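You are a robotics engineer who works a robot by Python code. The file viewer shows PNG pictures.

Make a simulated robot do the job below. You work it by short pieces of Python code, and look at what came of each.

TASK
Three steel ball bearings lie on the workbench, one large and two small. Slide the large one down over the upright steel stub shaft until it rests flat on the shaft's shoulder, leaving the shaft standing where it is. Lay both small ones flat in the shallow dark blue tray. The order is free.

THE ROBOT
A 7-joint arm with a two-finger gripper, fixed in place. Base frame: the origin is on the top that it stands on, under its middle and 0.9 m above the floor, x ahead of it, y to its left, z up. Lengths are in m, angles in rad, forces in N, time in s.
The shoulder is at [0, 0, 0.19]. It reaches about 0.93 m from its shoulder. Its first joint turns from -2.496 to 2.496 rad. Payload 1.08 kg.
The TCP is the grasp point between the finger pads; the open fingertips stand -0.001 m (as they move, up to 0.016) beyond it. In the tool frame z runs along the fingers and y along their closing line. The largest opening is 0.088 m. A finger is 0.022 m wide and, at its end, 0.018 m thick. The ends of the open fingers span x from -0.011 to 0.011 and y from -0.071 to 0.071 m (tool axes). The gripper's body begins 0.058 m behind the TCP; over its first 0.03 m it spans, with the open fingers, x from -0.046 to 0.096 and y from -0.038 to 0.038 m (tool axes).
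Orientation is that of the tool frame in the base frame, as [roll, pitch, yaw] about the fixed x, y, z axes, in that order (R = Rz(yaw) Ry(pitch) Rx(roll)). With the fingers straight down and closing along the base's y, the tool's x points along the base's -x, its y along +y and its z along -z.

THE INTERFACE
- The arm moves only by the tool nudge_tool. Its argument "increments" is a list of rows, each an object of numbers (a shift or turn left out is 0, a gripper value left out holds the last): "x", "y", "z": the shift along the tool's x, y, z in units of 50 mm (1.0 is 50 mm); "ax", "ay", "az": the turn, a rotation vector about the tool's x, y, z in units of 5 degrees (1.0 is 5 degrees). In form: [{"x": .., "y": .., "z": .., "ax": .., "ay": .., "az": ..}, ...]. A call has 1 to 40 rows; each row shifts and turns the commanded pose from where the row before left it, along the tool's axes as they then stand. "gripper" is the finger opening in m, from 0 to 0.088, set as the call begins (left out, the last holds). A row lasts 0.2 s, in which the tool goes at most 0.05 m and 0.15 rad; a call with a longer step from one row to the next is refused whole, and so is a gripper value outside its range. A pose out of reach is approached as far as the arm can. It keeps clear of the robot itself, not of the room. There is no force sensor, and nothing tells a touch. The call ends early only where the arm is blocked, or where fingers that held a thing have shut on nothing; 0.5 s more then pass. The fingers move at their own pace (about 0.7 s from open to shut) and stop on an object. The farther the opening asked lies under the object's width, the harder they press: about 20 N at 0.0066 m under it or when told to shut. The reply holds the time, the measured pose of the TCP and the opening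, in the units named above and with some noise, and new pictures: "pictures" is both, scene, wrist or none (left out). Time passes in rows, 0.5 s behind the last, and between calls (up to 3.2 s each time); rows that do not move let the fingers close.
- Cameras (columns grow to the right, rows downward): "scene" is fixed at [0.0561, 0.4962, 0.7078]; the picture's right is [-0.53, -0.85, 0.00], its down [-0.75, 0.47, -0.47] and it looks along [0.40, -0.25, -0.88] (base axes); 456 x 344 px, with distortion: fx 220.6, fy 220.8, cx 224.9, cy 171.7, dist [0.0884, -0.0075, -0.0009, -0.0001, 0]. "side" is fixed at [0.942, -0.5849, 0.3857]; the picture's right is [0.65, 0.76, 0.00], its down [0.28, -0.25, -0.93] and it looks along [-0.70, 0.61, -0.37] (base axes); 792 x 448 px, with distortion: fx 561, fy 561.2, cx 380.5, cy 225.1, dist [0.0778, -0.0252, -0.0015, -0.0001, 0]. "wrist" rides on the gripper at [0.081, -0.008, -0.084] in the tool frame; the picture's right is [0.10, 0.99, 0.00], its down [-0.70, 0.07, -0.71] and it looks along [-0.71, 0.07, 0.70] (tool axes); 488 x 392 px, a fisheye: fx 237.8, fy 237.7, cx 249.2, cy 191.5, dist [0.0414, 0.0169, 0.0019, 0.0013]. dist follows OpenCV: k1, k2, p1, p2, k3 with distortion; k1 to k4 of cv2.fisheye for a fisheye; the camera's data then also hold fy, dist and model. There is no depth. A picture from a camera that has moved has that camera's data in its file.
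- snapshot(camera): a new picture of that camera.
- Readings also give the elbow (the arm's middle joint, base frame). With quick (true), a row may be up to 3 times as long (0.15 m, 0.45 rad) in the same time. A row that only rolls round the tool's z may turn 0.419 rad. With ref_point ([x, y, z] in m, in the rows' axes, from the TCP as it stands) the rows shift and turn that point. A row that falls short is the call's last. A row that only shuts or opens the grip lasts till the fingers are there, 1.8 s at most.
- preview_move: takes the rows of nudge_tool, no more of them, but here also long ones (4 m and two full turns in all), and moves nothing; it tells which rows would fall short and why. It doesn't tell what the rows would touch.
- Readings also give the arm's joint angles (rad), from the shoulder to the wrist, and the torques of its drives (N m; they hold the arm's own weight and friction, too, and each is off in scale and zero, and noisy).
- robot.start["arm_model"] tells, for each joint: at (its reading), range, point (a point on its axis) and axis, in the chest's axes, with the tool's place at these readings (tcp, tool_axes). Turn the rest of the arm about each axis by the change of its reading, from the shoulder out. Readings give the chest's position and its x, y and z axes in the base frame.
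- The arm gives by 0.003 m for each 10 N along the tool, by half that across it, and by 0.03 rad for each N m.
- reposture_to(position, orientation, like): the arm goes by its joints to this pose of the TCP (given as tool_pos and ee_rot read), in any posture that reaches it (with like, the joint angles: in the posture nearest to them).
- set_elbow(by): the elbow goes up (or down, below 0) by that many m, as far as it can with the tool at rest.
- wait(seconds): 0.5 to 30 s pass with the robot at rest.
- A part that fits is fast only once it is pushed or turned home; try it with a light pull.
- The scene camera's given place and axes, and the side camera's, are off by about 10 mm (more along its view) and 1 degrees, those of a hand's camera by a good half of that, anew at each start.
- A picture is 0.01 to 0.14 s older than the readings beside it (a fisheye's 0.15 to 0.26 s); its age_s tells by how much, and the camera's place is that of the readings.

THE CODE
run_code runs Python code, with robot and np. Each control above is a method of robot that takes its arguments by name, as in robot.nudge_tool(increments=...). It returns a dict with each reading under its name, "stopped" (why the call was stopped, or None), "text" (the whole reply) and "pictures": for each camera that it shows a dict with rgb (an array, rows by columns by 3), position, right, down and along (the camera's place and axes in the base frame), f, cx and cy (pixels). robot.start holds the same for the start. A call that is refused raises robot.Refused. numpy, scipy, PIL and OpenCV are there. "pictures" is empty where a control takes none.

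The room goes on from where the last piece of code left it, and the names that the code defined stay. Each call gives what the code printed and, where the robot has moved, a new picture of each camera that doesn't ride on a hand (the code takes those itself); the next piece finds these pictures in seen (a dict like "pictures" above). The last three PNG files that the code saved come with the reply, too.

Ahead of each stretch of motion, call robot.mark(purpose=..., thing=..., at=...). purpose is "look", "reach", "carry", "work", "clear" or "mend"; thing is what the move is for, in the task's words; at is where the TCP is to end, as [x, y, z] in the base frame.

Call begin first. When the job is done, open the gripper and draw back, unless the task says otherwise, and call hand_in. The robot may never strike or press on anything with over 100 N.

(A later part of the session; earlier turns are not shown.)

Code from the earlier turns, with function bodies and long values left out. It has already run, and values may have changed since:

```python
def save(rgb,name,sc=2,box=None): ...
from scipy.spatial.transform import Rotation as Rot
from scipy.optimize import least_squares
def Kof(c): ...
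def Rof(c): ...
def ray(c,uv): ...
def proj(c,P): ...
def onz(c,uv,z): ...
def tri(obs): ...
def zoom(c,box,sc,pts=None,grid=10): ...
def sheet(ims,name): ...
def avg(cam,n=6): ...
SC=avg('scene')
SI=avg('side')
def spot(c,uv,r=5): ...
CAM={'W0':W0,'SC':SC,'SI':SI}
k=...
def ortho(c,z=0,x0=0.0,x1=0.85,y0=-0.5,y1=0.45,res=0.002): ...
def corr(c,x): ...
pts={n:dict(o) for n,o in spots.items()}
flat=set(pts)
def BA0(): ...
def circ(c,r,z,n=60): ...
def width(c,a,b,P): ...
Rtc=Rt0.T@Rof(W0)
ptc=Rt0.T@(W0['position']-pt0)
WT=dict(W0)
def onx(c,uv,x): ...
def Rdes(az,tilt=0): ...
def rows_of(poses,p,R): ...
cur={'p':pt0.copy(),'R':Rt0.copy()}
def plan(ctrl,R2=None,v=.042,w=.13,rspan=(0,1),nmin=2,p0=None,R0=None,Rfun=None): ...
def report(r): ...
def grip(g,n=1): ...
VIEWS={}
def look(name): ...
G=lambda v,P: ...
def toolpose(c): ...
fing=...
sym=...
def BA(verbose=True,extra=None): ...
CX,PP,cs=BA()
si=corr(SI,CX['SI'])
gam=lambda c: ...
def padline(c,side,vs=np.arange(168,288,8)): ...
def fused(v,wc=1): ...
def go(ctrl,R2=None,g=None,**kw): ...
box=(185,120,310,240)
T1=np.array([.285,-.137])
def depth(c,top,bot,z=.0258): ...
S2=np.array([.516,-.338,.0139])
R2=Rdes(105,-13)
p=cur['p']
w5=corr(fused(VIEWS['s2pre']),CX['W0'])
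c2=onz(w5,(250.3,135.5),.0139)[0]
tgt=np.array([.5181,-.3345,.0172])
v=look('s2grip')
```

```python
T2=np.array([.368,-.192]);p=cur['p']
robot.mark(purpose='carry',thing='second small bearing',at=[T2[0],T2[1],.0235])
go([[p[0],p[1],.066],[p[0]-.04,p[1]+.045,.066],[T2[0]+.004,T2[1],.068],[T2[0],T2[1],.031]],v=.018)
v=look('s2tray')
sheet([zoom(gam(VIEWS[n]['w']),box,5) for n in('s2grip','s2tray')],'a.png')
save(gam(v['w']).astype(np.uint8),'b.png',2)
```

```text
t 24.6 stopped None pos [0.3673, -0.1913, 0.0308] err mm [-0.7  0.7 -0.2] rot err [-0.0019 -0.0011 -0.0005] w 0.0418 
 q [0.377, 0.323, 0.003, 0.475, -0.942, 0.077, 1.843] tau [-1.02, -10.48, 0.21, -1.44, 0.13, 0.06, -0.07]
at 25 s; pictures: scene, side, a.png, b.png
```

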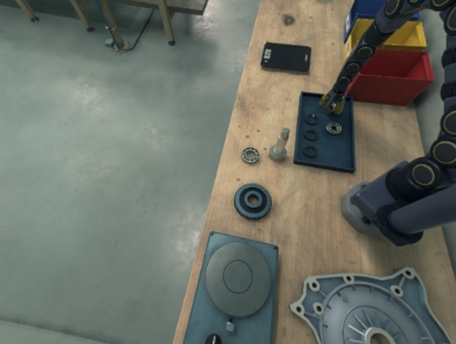

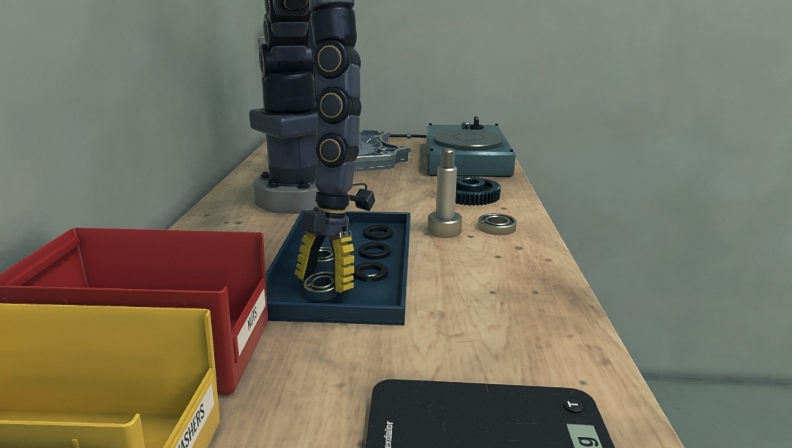

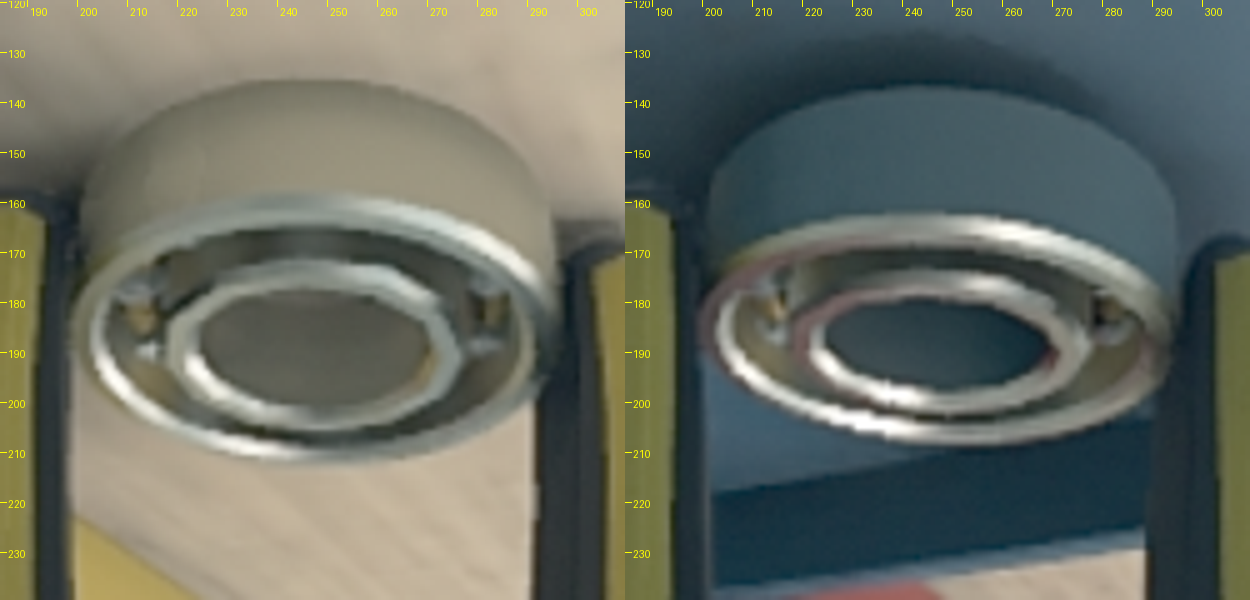

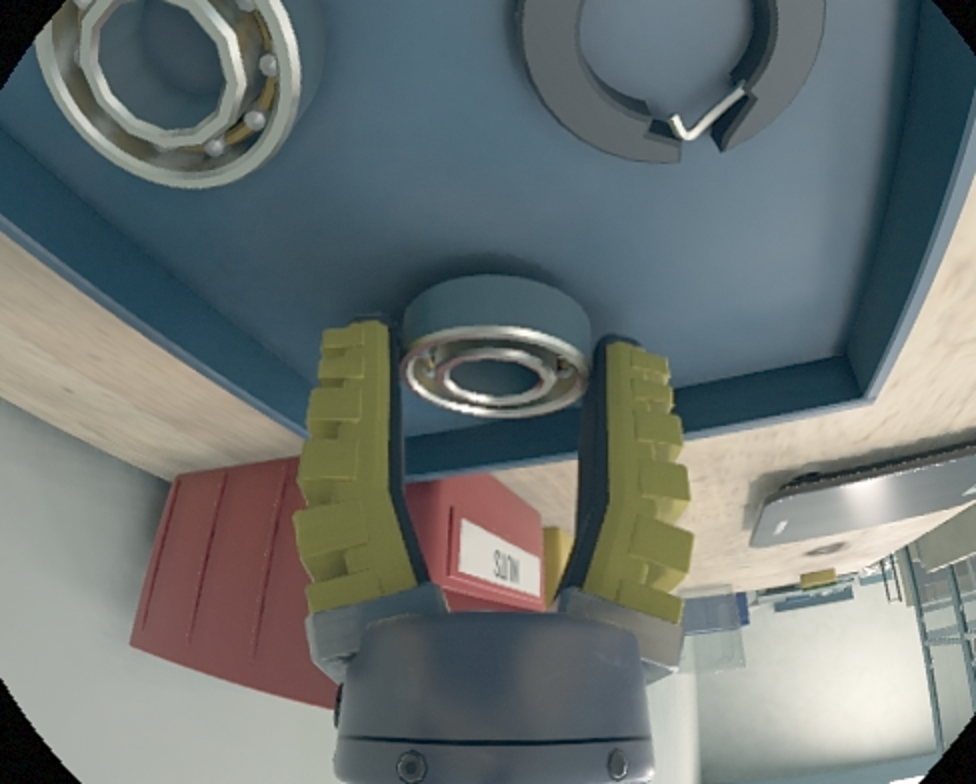

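```python
def ring(x,r,dz=0,n=72):
    a=np.linspace(0,2*np.pi,n,endpoint=False);return np.c_[r*np.cos(a),r*np.sin(a),np.full(n,dz)]@Rot.from_rotvec([x[3],x[4],0]).as_matrix().T+x[:3]
def fit_hand(obs,x0):
    def f(x):
        out=[]
        for c,r,dz,uv in obs:
            q=proj(c,ring(x,r,dz,1440));t=np.roll(q,-1,0)-np.roll(q,1,0);nn=np.c_[t[:,1],-t[:,0]];nn/=np.linalg.norm(nn,axis=1,keepdims=True)
            for u in np.array(uv,float):
                i=np.linalg.norm(q-u,axis=1).argmin();out.append((u-q[i])@nn[i])
        return out
    o=least_squares(f,x0,x_scale=[.001]*3+[.02]*2);return o.x,np.round(o.fun,1)
v=VIEWS['s2tray'];w=corr(fused(v),CX['W0']);s_=corr(v['si'],CX['SI'])
x,e=fit_hand([(w,.0253,0,[(199.5,181),(246,162),(294,188),(252,208.5),(215,200),(280,170),(220,166)]),(w,.0253,-.0139,[(245,136.3),(220,140.5),(275,144)])],np.r_[cur['p'],0,0])
print(x,np.degrees(x[3:]),e,'in tool',(x[:3]-cur['p'])@cur['R'],'lowest',ring(x,.0255,-.0139)[:,2].min())
v0=VIEWS['s2grip'];w0_=corr(fused(v0),CX['W0'])
x0,e=fit_hand([(w0_,.0253,0,[(198.5,185),(246,158),(296,188),(248,212),(215,204),(280,166),(220,163)]),(w0_,.0253,-.0139,[(245,135),(220,140.5),(275,142.5)])],np.r_[v0['p'],0,0])
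print(x0,np.degrees(x0[3:]),e,'in tool',(x0[:3]-v0['p'])@v0['R'])
sheet([zoom(gam(s_),(285,240,375,315),11,np.r_[proj(s_,ring(x,.0255)),proj(s_,ring(x,.0255,-.0139))])],'a.png')
```

```text
[ 0.3679 -0.1931  0.0268  0.0888  0.0085] [5.0899 0.4847] [ 0.7  0.   0.6 -0.8  0.4  0.1  1.3 -1.1 -1.2  0.4] in tool [-0.     -0.0004  0.0043] lowest 0.0106755176818218
[ 0.5179 -0.3342  0.0153  0.0014 -0.0007] [ 0.083  -0.0391] [ 0.1 -0.3 -0.  -0.3  0.3 -0.1  0.7 -0.6 -0.4  0.7] in tool [ 0.0008 -0.0002  0.0017]
at 25 s; pictures: a.png
```

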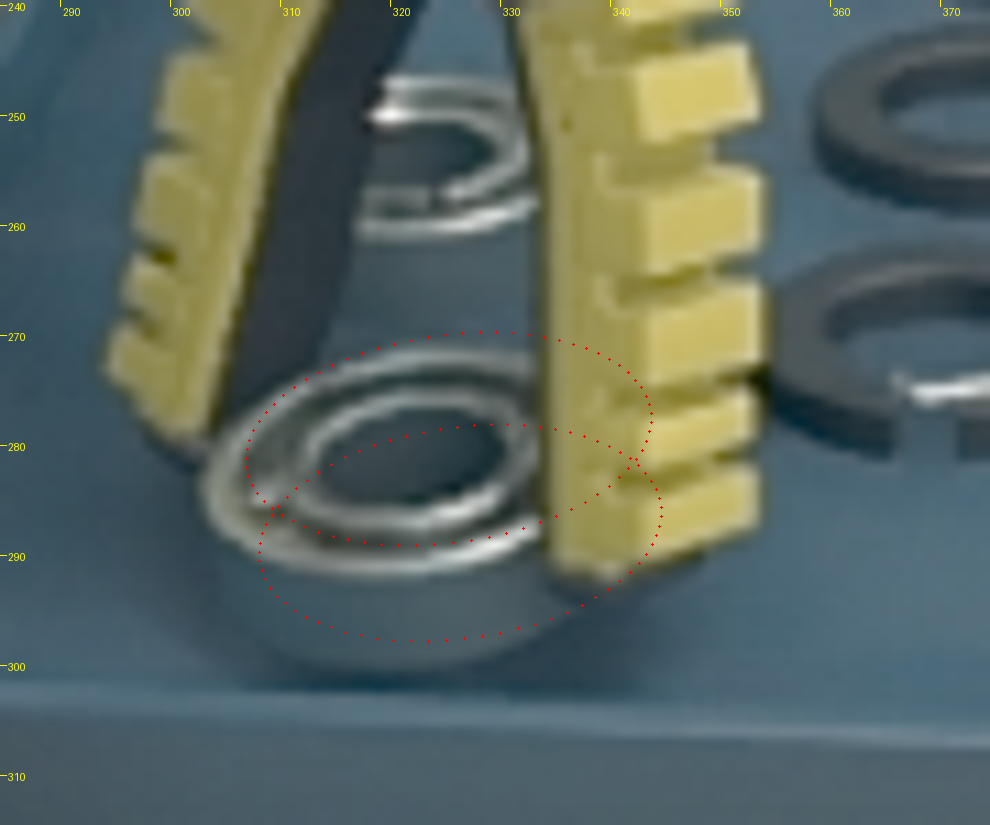

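```python
for n in ['s1b_grip','s1tray2','s2grip','s2tray']:
    for sd in(-1,1):
        P=padline(VIEWS[n]['w'],sd,np.arange(166,288,3));z=P[:,2];y=abs(P[:,1]);o=[]
        for lo,hi in[(-.056,-.042),(-.036,-.015),(-.010,.008)]:
            m=(z>lo)&(z<hi)
            if m.sum()>2:k=np.polyfit(z[m],y[m],1);o.append(round(np.degrees(np.arctan(k[0])),1))
        print(n,sd,o,'y at 0',round(k[1]*1e3,2))
a=gam(VIEWS['s2grip']['w']);b=gam(VIEWS['s2tray']['w'])
sheet([zoom(b,(135,120,360,330),5)],'a.png')
sheet([zoom(np.dstack([a[...,0],b[...,0],b[...,0]]),(135,120,360,330),5)],'b.png')
```

```text
s1b_grip -1 [np.float64(24.3), np.float64(10.0), np.float64(24.3)] y at 0 27.34
s1b_grip 1 [np.float64(24.6), np.float64(9.6), np.float64(3.7)] y at 0 27.79
s1tray2 -1 [np.float64(24.2), np.float64(10.2), np.float64(3.4)] y at 0 27.81
s1tray2 1 [np.float64(23.8), np.float64(10.2), np.float64(5.2)] y at 0 27.8
s2grip -1 [np.float64(13.4), np.float64(26.1), np.float64(20.9)] y at 0 26.63
s2grip 1 [np.float64(23.6), np.float64(9.5), np.float64(6.4)] y at 0 27.57
s2tray -1 [np.float64(21.4), np.float64(7.6), np.float64(11.2)] y at 0 26.94
s2tray 1 [np.float64(18.9), np.float64(8.1), np.float64(16.0)] y at 0 27.46
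at 25 s; pictures: a.png, b.png
```

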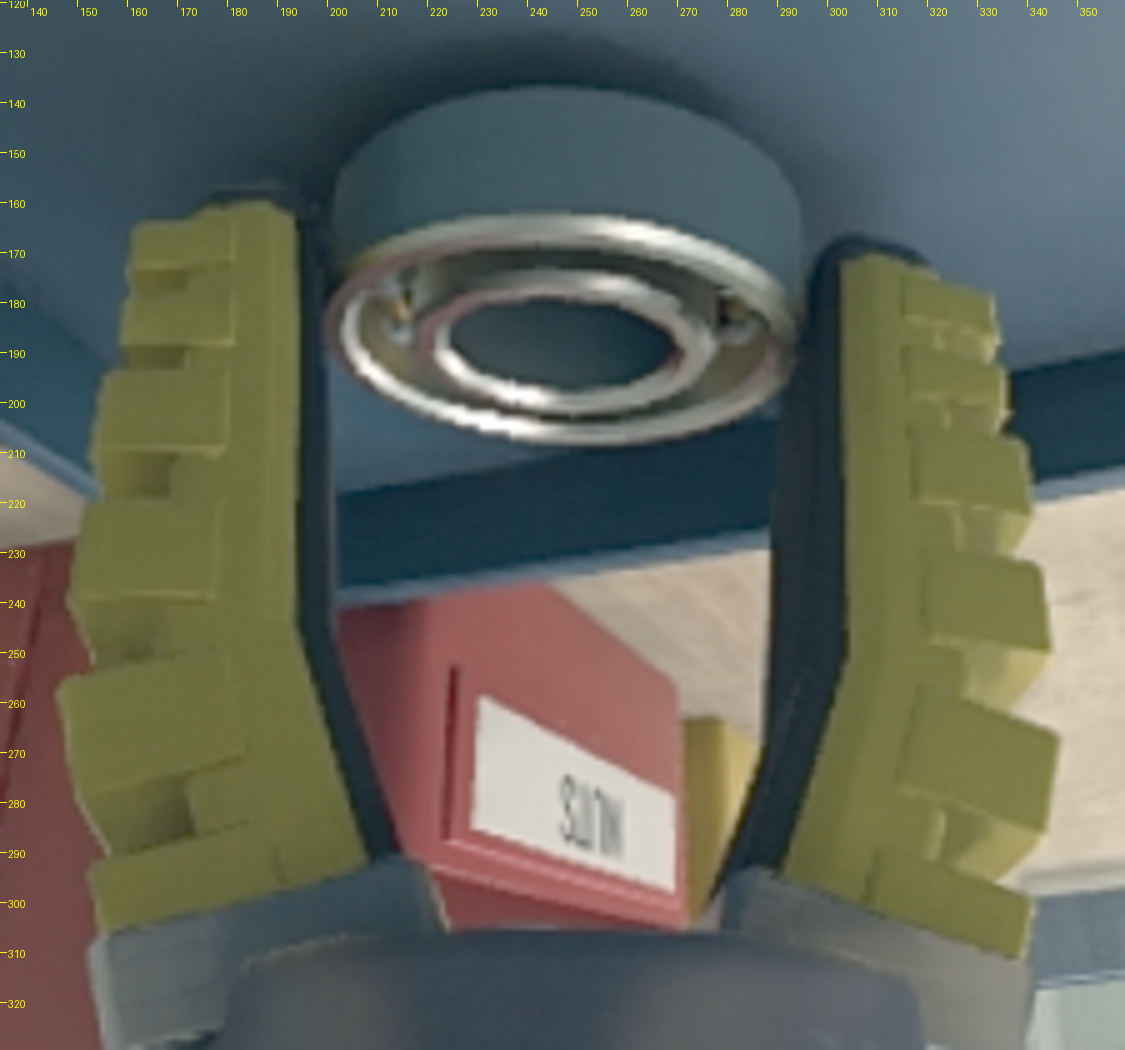

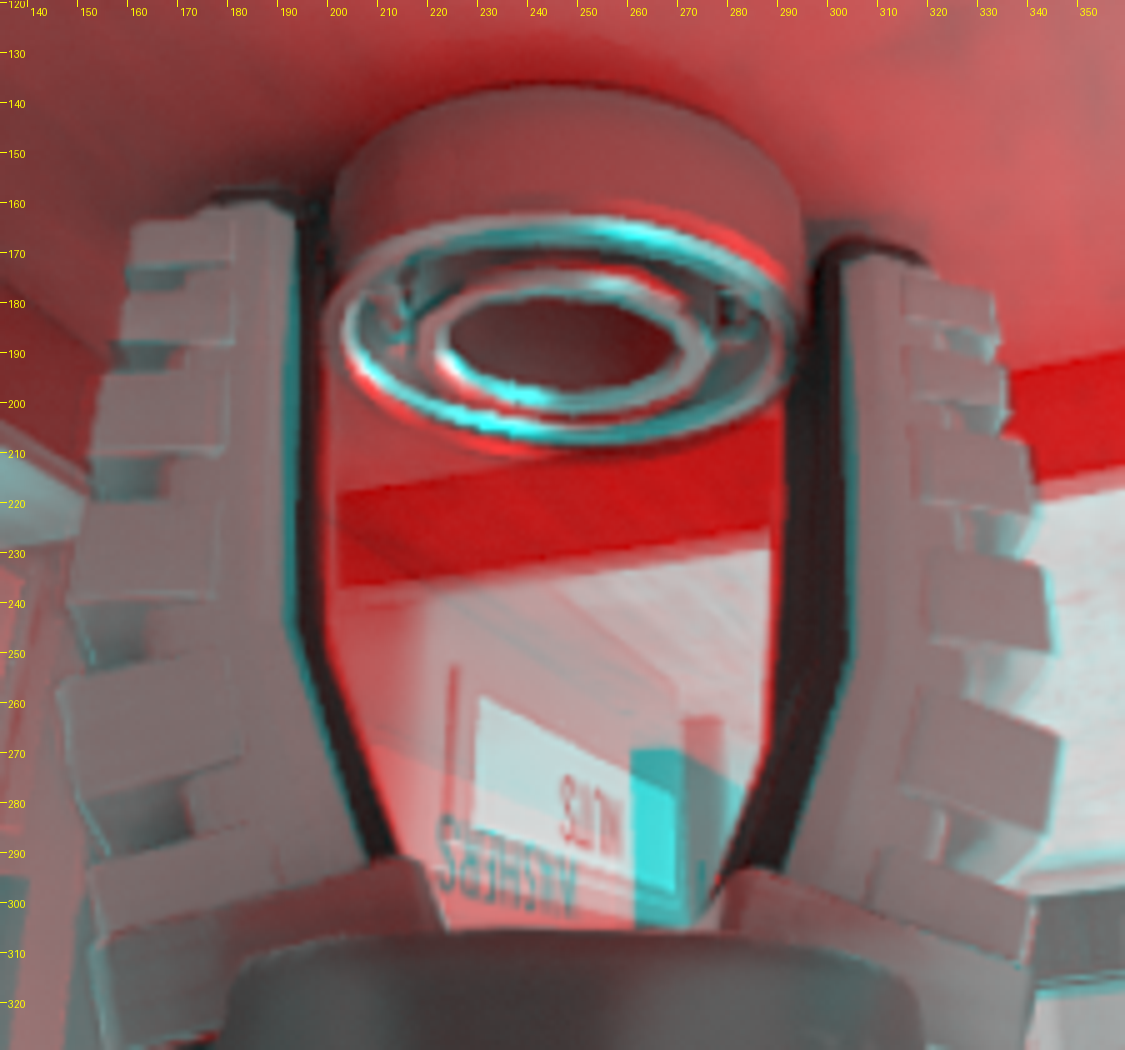

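```python
v=look('s2tray_b')
print(np.abs(v['w']['rgb']-VIEWS['s2tray']['w']['rgb'])[130:300,140:360].max(), v['w']['age_s'])
sheet([zoom(gam(VIEWS[n]['w']),(185,145,310,220),9) for n in('s2tray_b',)],'a.png')
sheet([zoom(gam(VIEWS[n]['w']),(185,145,310,220),9) for n in('s2grip',)],'b.png')
sheet([zoom(gam(VIEWS[n]['si']),(285,240,365,310),8) for n in('s2tray','s2tray_b')],'c.png')
```

```text
11.75 0.165
at 25 s; pictures: a.png, b.png, c.png
```

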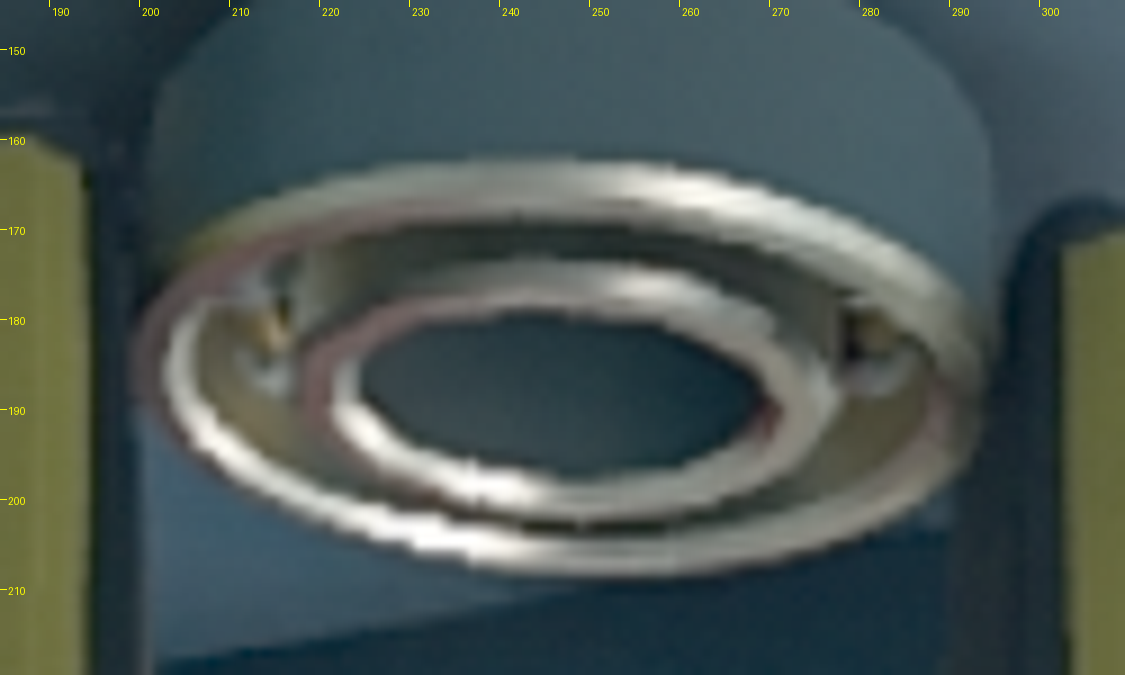

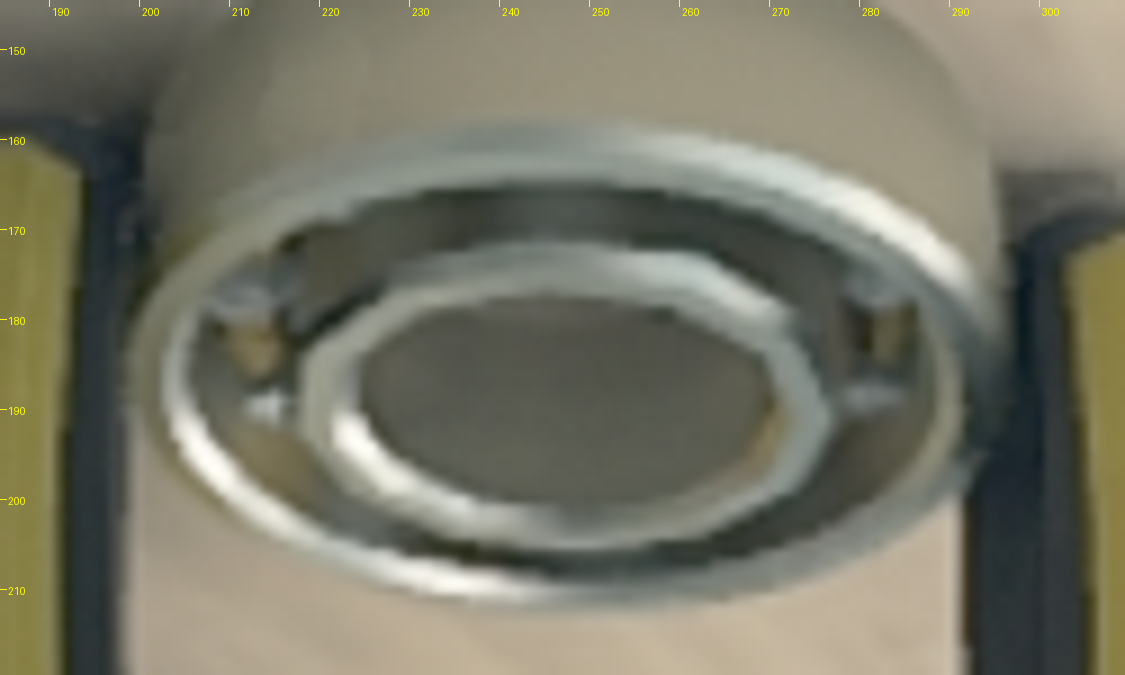

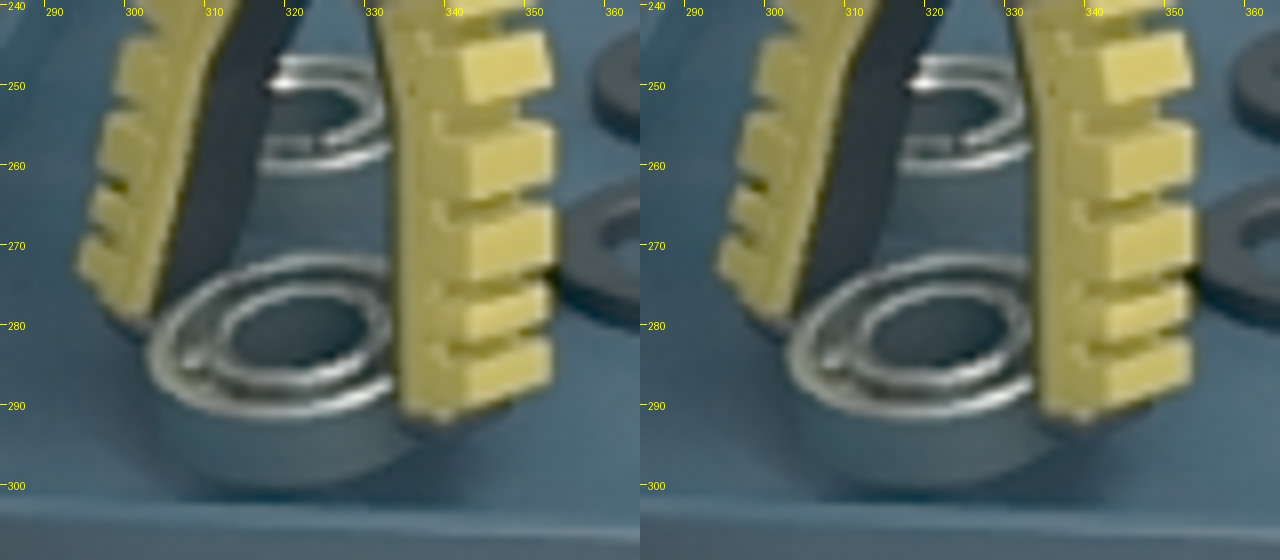

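```python
go([[T2[0],T2[1],.0255]],nmin=2)
look('s2down')
robot.mark(purpose='clear',thing='second small bearing',at=[T2[0],T2[1],.0255])
grip(.061)
v=look('s2rel')
sheet([zoom(gam(VIEWS[n]['w']),box,4) for n in('s2tray','s2down','s2rel')],'a.png')
sheet([zoom(gam(VIEWS[n]['si']),(285,240,365,310),6) for n in('s2tray','s2down','s2rel')],'b.png')
```

```text
t 25.3 stopped None pos [0.3693, -0.1926, 0.026] err mm [ 1.3 -0.6  0.5] rot err [-0.0019 -0.0011 -0.0025] w 0.0418 
 q [0.384, 0.328, -0.009, 0.473, -0.937, 0.072, 1.854] tau [-1.4, -8.52, 0.51, -0.91, 0.02, 0.05, -0.14]
t 25.9 stopped None pos [0.3687, -0.1923, 0.0256] err mm [ 0.7 -0.3  0.1] rot err [-0.0024  0.001  -0.003 ] w 0.0626 
 q [0.386, 0.328, -0.01, 0.473, -0.935, 0.072, 1.855] tau [-0.96, -8.92, 0.2, -1.21, 0.06, 0.0, -0.12]
at 26 s; pictures: scene, side, a.png, b.png
```

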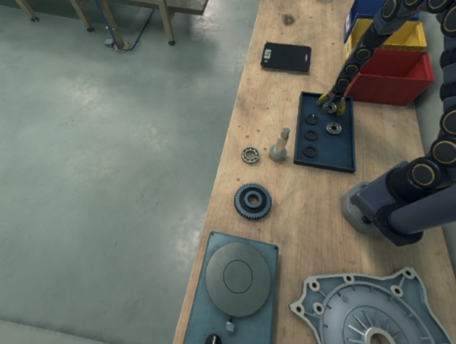

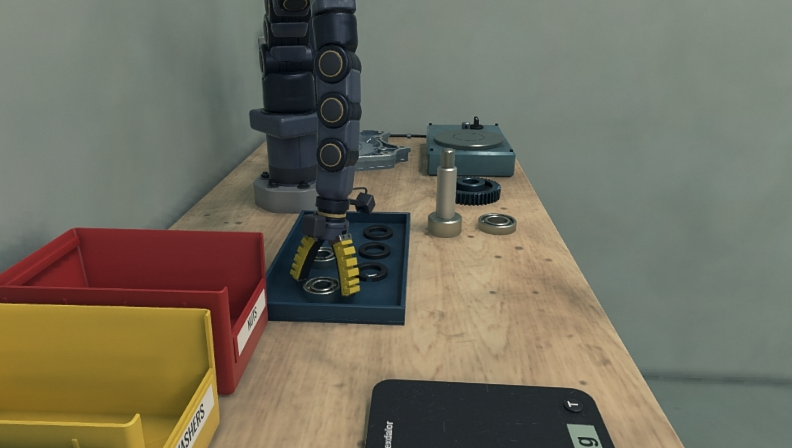

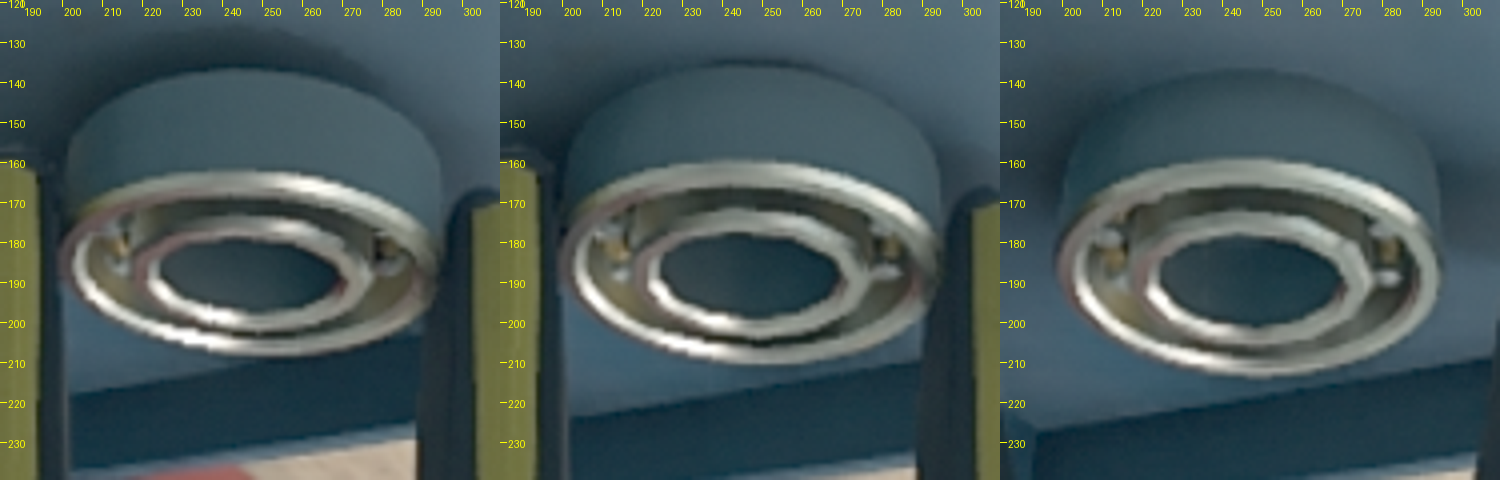

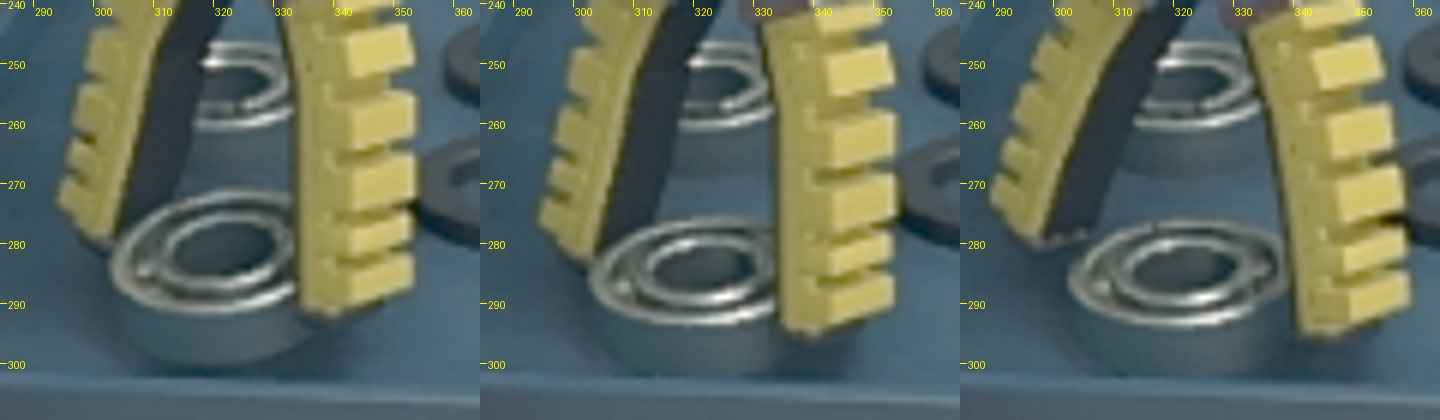

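```python
v=VIEWS['s1pre'];cf=fused(v);p_,R_=toolpose(cf)
def side_on_y(uv,y):
    d=ray(si,uv)@R_;o=(si['position']-p_)@R_;t=(y-o[1])/d[:,1];return o+d*t[:,None]
print('cam near face',side_on_y([(485.5,177),(497.5,167),(506,180),(494,188.5)],-.019))
print('bracket',side_on_y([(506,182),(540,183)],-.012))
print('back box',side_on_y([(575,222),(591,227.5),(592,209)],-.012),side_on_y([(599,222),(601.5,206)],.012))
print('body',side_on_y([(541,205),(540,218)],-.014))
L=PP['L'].copy();TOP=PP['top'].copy()
def Rpath(R0,az1,t1):
    def f(u):
        az=-75+(az1+75)*u;t=13+(t1-13)*u
        return Rdes(az,t)@Rot.from_rotvec([0,0,np.pi*(1-u)]).as_matrix()
    return f
f=Rpath(cur['R'],-80,60);print(np.abs(f(0)-cur['R']).max(),f(.5)[:,0])
p=cur['p']
for az in(-60,-70,-80):
    h=np.array([np.cos(np.radians(az)),np.sin(np.radians(az)),0]);R=Rdes(az,60)
    pre=np.r_[L[:2],.06]-.012*h
    rows,ps,Rs=plan([[p[0],p[1],.12],[.385,0,.21],[.385,.21,.21],pre],R,Rfun=Rpath(cur['R'],az,60),rspan=(.06,.88),w=.145)
    extra=rows_of([(np.r_[L[:2],.018],R),(np.r_[L[:2],.18],R),(np.r_[TOP[:2],.18],R),(np.r_[TOP[:2],.045],R)],ps[-1],Rs[-1])
    print(az,len(rows),robot.preview_move(increments=rows+extra)['text'])
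    gp=np.array([[x,y,z] for x in(-.011,.011) for y,z in[(-.068,0),(.068,0),(-.05,.01),(.05,.01)]]+[[.1,-.008,-.08],[-.046,0,-.065]])
    Q=np.concatenate([gp@Rk.T+pk for pk,Rk in zip(ps,Rs)]);dd=np.hypot(np.maximum(np.linalg.norm(Q[:,:2]-TOP[:2],axis=1)-.017,0),np.maximum(Q[:,2]-.149,0));print(' min to shaft',dd.min())
```

```text
cam near face [[ 0.1106 -0.019  -0.0999]
 [ 0.092  -0.019  -0.1181]
 [ 0.0767 -0.019  -0.1036]
 [ 0.0949 -0.019  -0.0873]]
bracket [[ 0.0814 -0.012  -0.0982]
 [ 0.03   -0.012  -0.1091]]
back box [[-0.0241 -0.012  -0.0722]
 [-0.0452 -0.012  -0.0714]
 [-0.043  -0.012  -0.0943]] [[-0.0419  0.012  -0.0711]
 [-0.0418  0.012  -0.0919]]
body [[ 0.0236 -0.014  -0.0817]
 [ 0.0229 -0.014  -0.0641]]
1.1102230246251565e-16 [-0.9763 -0.2164  0.    ]
-60 32 every row is in reach
 min to shaft 0.01929249194440589
-70 30 every row is in reach
 min to shaft 0.022059257773404967
-80 29 every row is in reach
 min to shaft 0.021947853235743397
at 26 s; pictures: scene, side
```

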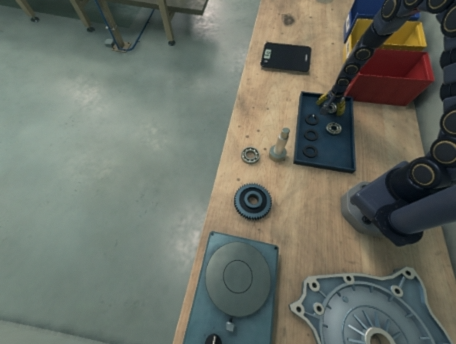

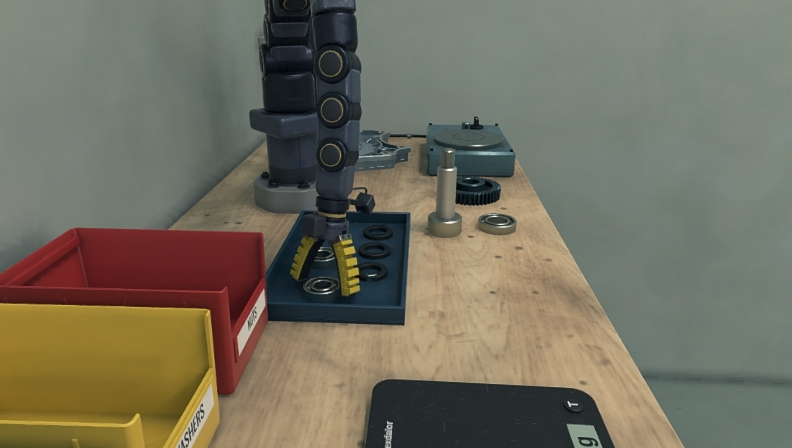

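```python
AZ=-75;h=np.array([np.cos(np.radians(AZ)),np.sin(np.radians(AZ)),0]);RL=Rdes(AZ,60);p=cur['p']
pre=np.r_[L[:2],.055]-.012*h
ctrl=[[p[0],p[1],.12],[.405,0,.21],[.40,.235,.21],pre];kw=dict(Rfun=Rpath(cur['R'],AZ,60),rspan=(.06,.88),w=.145)
rows,ps,Rs=plan(ctrl,RL,**kw)
Q=np.array([gp@Rk.T+pk for pk,Rk in zip(ps,Rs)]);dd=np.hypot(np.maximum(np.linalg.norm(Q[...,:2]-TOP[:2],axis=2)-.017,0),np.maximum(Q[...,2]-.149,0));print(np.round(dd.min(1),3))
assert dd.min()>.025
robot.mark(purpose='reach',thing='large bearing',at=[L[0],L[1],.018])
go(ctrl,RL,g=.078,**kw)
v=look('Lpre')
save(v['w']['rgb'].astype(np.uint8),'a.png',2)
sheet([zoom(v['si'],(410,90,580,250),6)],'b.png')
```

```text
[0.171 0.17  0.166 0.162 0.157 0.153 0.148 0.144 0.141 0.134 0.115 0.096
 0.079 0.063 0.049 0.038 0.031 0.031 0.036 0.043 0.052 0.059 0.062 0.063
 0.064 0.062 0.061 0.057 0.054 0.053]
t 32.4 stopped None pos [0.3613, 0.2025, 0.0545] err mm [ 0.1  0.6 -0.5] rot err [-0.003  -0.0073  0.0039] w 0.0786 
 q [-1.011, 0.48, 0.058, 0.25, -0.792, 0.51, -0.539] tau [-1.23, -9.95, -0.22, -1.45, -0.4, 0.38, -0.11]
at 32 s; pictures: scene, side, a.png, b.png
```

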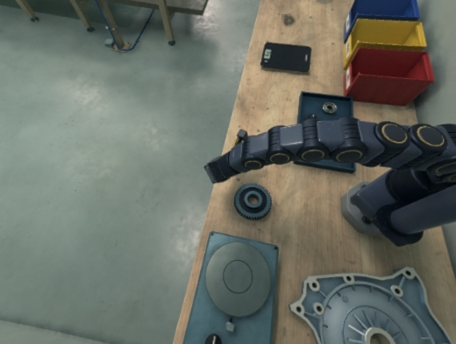

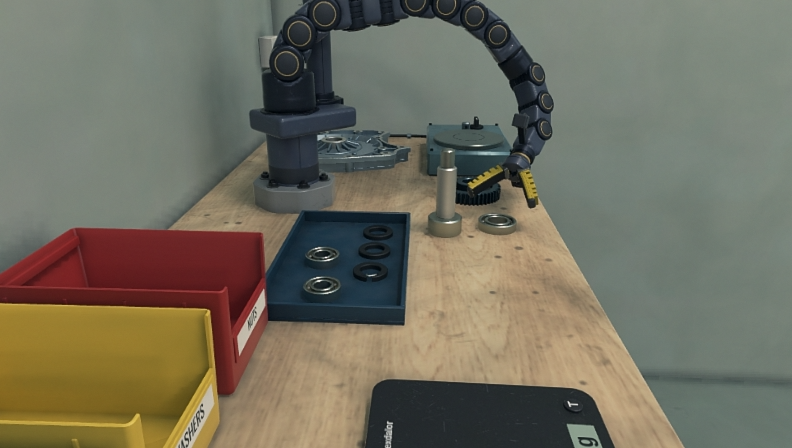

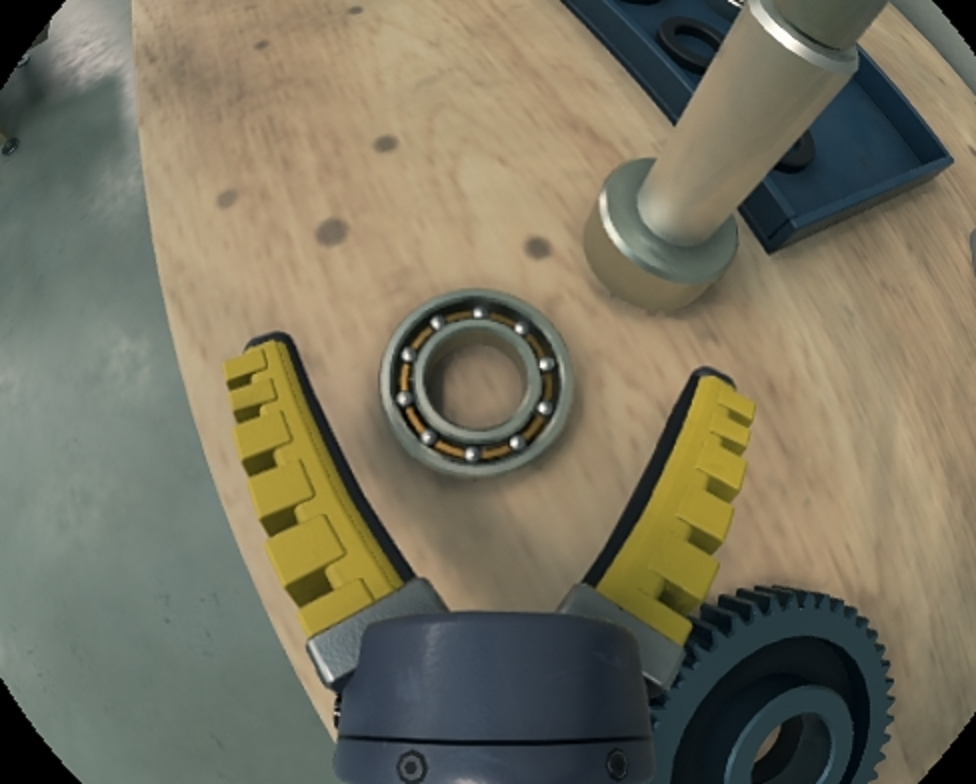

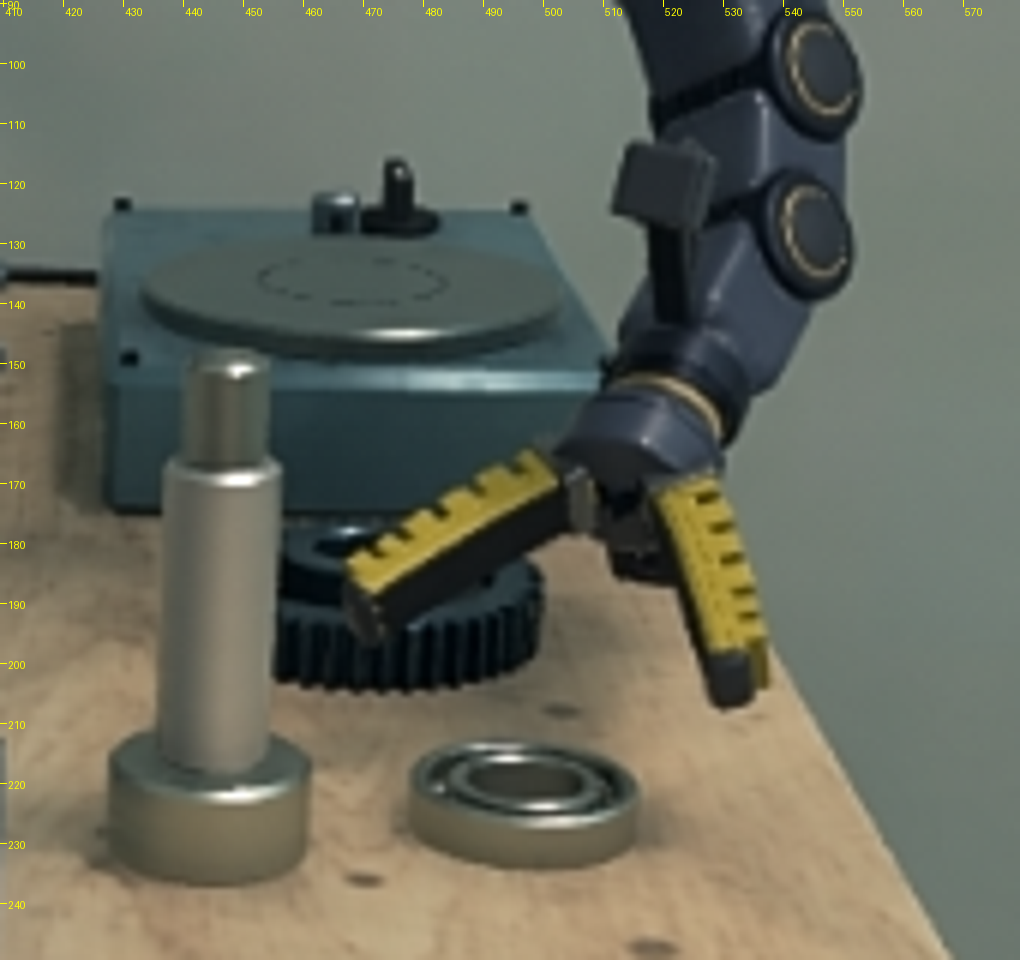

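```python
import inspect
def fused(v,wc=.7):
    pc,Rc=toolpose(v['w']);pm=np.array(v['r']['tool_pos']);Rm=Rot.from_euler('xyz',v['r']['ee_rot']).as_matrix()
    p=(pc+pm+wc*v['p'])/(2+wc);R=Rot.from_matrix([Rc,Rm,v['R']]).mean([1,1,.2]).as_matrix()
    c=dict(v['w']);c['position']=p+R@ptc;c['right'],c['down'],c['along']=(R@Rtc).T;return c
for n,v in VIEWS.items():
    pc,Rc=toolpose(v['w']);Rm=Rot.from_euler('xyz',v['r']['ee_rot']).as_matrix()
    print(n,np.round((pc-v['p'])*1e3,1),np.round((v['r']['tool_pos']-v['p'])*1e3,1),np.round(Rot.from_matrix(Rc@v['R'].T).as_rotvec()*1e3,1),np.round(Rot.from_matrix(Rm@v['R'].T).as_rotvec()*1e3,1))
for k,n in dict(W1='s1pre',W2='s1grip',W3='s1tray',W5='s2pre',W6='Lpre').items():CAM[k]=fused(VIEWS[n])
for n,(u,r_) in dict(A=((269,123.5),10),B=((192.5,72),9),C=((165.7,116),11),D=((113.5,99.5),8),E=((177.7,5.5),4),F=((131,22.5),5)).items():pts[n]['W6']=spot(CAM['W6'],u,r_)
pts['L']['W6']=(238.2,191.7);pts['S2']['W5']=(250.3,136.3);pts['S2']['W3']=(24.5,180.7);pts['t1']['W3']=(135.5,183.5)
def BA(verbose=True):
    names=list(pts);wv=[k for k in CAM if k[0]=='W']
    free=[n for n in names if n not in flat]
    X0=np.concatenate([CX['W0'],CX['SC'],CX['SI'],np.zeros(6*len(wv))]+[tri([(CAM[k],u) for k,u in pts[n].items()])[0] for n in free])
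    loc={n:{k:(ray(CAM[k],u)@Rof(CAM[k]))[0] for k,u in pts[n].items()} for n in names}
    ob={k:[n for n in names if k in pts[n]] for k in CAM}
    idx={k:np.array([names.index(n) for n in ob[k]],int) for k in CAM};LD={k:np.array([loc[n][k] for n in ob[k]]).reshape(-1,3) for k in CAM}
    sg=np.array([.2 if n in flat else .6 for n in names]);fi=[names.index(n) for n in free]
    def cams(X):
        cs={'SC':corr(SC,X[6:12]),'SI':corr(SI,X[12:18])}
        for i,k in enumerate(wv):cs[k]=corr(CAM[k],X[:6]+X[18+6*i:24+6*i])
        return cs
    def points(X,cs):
        A=np.zeros((len(names),2,2));b=np.zeros((len(names),2))
        for k,c in cs.items():
            d=LD[k]@Rof(c).T;t=-c['position'][2]/d[:,2];Q=c['position']+d*t[:,None]
            M=(np.eye(2)-d[:,:2,None]*d[:,None,:2])*((c['f']/t)**2)[:,None,None]
            A[idx[k]]+=M;b[idx[k]]+=np.einsum('nij,nj->ni',M,Q[:,:2])
        P=np.c_[np.linalg.solve(A,b[...,None])[...,0],np.zeros(len(names))];P[fi]=X[18+6*len(wv):].reshape(-1,3);return P
    def f(X):
        cs=cams(X);r=[X[:3]/.004,X[3:6]/.007,X[6:9]/[.006,.006,.01],X[9:12]/.012,X[12:15]/[.006,.006,.01],X[15:18]/.012]
        r.append((X[18:18+6*len(wv)].reshape(-1,6)/([.0006]*3+[.0013]*3)).ravel())
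        P=points(X,cs)
        for k,c in cs.items():
            q=(P[idx[k]]-c['position'])@Rof(c);q/=np.linalg.norm(q,axis=1,keepdims=True)
            r.append(((q-LD[k])*c['f']/sg[idx[k]][:,None]).ravel())
        Z=lambda n:P[names.index(n),2]
        r.append(np.array([Z('S1')-Z('S2'),Z('t1')-Z('t2'),Z('t1')-Z('t3')])/.0005)
        wt=corr(WT,X[:6])
        for vn,uw,us,x in fing:
            p,R=FP[vn];r.append((proj(cs['SI'],onx(wt,uw,x)@R.T+p)[0]-us)/1.5)
        a=onx(wt,[q[0] for q in sym],.011);b=onx(wt,[q[1] for q in sym],.011)
        r+=[(a[:,1]+b[:,1])/.0007,(a[:,2]-b[:,2])/.0007,(onx(wt,[(119,172),(368,192)],.0105)[:,2]+.001)/.0015]
        return np.concatenate(r)
    FP={q[0]:toolpose(fused(VIEWS[q[0]])) for q in fing}
    o=least_squares(f,X0,loss='soft_l1',f_scale=1.5,x_scale=.001);X=o.x;cs=cams(X);P=points(X,cs)
    sd=np.sqrt(np.diag(np.linalg.inv(o.jac.T@o.jac)))
    if verbose:print('cost',o.cost,len(o.fun),'\n',X[:18].reshape(3,6),'\nsd',sd[:6],'\nviews',X[18:18+6*len(wv)].reshape(-1,6)*1e3,'\n',np.round(o.fun[-18:],1))
    return {'W0':X[:6],'SC':X[6:12],'SI':X[12:18]},dict(zip(names,P)),cs
CX,PP,cs=BA();print(PP)
L=PP['L'].copy();TOP=PP['top'].copy();w6=cs['W6'];si=cs['SI'];sc=cs['SC'];wt=corr(WT,CX['W0']);print(wt['position'])
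sheet([zoom(w6,(183,137,293,247),9,np.r_[proj(w6,circ(L,.0325,.015)),proj(w6,circ(L,.0165,.015)),proj(w6,circ(L,.0165,0))])],'a.png')
sheet([zoom(w6,(280,0,450,165),6,np.r_[proj(w6,circ(TOP,.029,0)),proj(w6,circ(TOP,.029,.029)),proj(w6,circ(TOP,.016,.03)),proj(w6,circ(TOP,.016,.118))])],'b.png')
```

```text
s1pre [-1.5 -1.7 -0.6] [ 0.2 -0.1 -0.7] [-0.2  2.8  1. ] [-0.6  1.  -0.6]
s1grip [ 0.1 -1.4 -0.5] [1.2 0.8 0.8] [-0.1 -1.1  0.6] [-2.6 -2.  -0.6]
s1tray [ 0.2 -0.1  0.8] [-0.2  0.1 -0.8] [-0.8 -1.  -0.3] [0.8 1.  0.3]
s1b_open [ 0.4 -1.  -0.3] [ 0.2 -0.4  0.2] [ 0.3 -2.9  2.7] [-0.6 -3.   0.6]
s1b_grip [-0.4 -0.4  0.6] [0.1 0.1 0.7] [-1.9 -3.8  2. ] [-0.6 -5.   0.6]
s1b_l1 [ 0.4 -0.4 -0.1] [-0.3  0.5 -0.4] [-1.6 -3.1  2.1] [-0.6 -5.   0.6]
s1tray2 [-0.7 -0.4 -0.4] [-0.1  0.4 -0.4] [-2.  -0.4  1.3] [-0.6 -3.  -1.6]
s1rel [ 0.3 -0.8  0.2] [ 1.5  1.  -1.1] [-0.2 -2.8 -0.2] [-0.6 -6.   1.6]
s2pre [ 0.5 -0.6  1.7] [ 0.9 -1.   0.8] [ 0.3 -1.   0.3] [ 0.  -0.6 -2.5]
s2grip [-0.2  0.6  1.1] [ 0.  -0.3  0.5] [-0.3  0.6 -0.5] [-0.5  1.5 -3. ]
s2tray [ 0.1  0.5 -0.6] [-0.7  0.7 -0.2] [ 0.8  1.6 -0. ] [-1.9 -1.1 -0.5]
s2tray_b [ 0.1  0.5 -0.6] [-0.7  0.7 -0.2] [ 0.8  1.6 -0. ] [-1.9 -1.1 -0.5]
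s2down [-0.3  0.1  0.3] [ 1.3 -0.6  0.5] [-2.4 -1.5 -1.5] [-1.9 -1.1 -2.5]
s2rel [ 0.3 -0.4  0.4] [ 0.7 -0.3  0.1] [-1.8 -1.3 -1.3] [-2.4  1.  -3. ]
Lpre [ 1.4 -1.5  1.8] [ 0.1  0.6 -0.5] [-1.9 -8.1  6.3] [-3.  -7.3  3.9]
cost 110.5879094789595 237 
 [[-0.0003 -0.0037 -0.0036 -0.0053  0.0065 -0.0039]
 [-0.0004  0.0009 -0.003  -0.0167 -0.0011  0.0195]
 [-0.0027 -0.0016 -0.0037 -0.0022  0.0025  0.0024]] 
sd [0.0002 0.0005 0.0007 0.0019 0.0017 0.0013] 
views [[-0.0979 -0.0672 -0.3651  0.3194 -0.488   0.0249]
 [ 0.0962  0.3807 -1.4877 -0.1314 -0.3594  1.2799]
 [-0.1949 -0.5576  0.0994  0.6005  1.2984 -3.3704]
 [ 0.5829  2.1504  3.3862 -0.8275 -0.0097  0.377 ]
 [-0.304   0.1664  0.0403 -0.1169 -0.1967 -0.0448]
 [ 0.1854 -0.0429  0.079  -0.5093  0.14    0.324 ]] 
 [-1.  -1.7  0.5  0.7  0.1  0.4 -0.4  0.2  0.2 -0.2 -0.  -0.1  0.7  0.2
 -0.3  0.4 -1.2 -1.5]
{'A': array([0.3634, 0.1238, 0.    ]), 'B': array([0.447, 0.093, 0.   ]), 'C': array([0.4484, 0.1462, 0.    ]), 'D': array([0.5067, 0.1438, 0.    ]), 'E': array([ 0.5154, -0.0068,  0.    ]), 'G': array([0.314 , 0.2815, 0.    ]), 'L': array([0.3674, 0.1919, 0.0149]), 'S1': array([0.5872, 0.0217, 0.014 ]), 'S2': array([ 0.5188, -0.3367,  0.014 ]), 'top': array([0.3178, 0.1063, 0.1485]), 't1': array([ 0.4964, -0.1613,  0.0258]), 't2': array([0.2559, 0.0802, 0.0258]), 't3': array([ 0.1163, -0.0618,  0.0258]), 'F': array([0.5545, 0.0386, 0.    ])}
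[ 0.0858 -0.0086 -0.0839]
at 32 s; pictures: a.png, b.png
```

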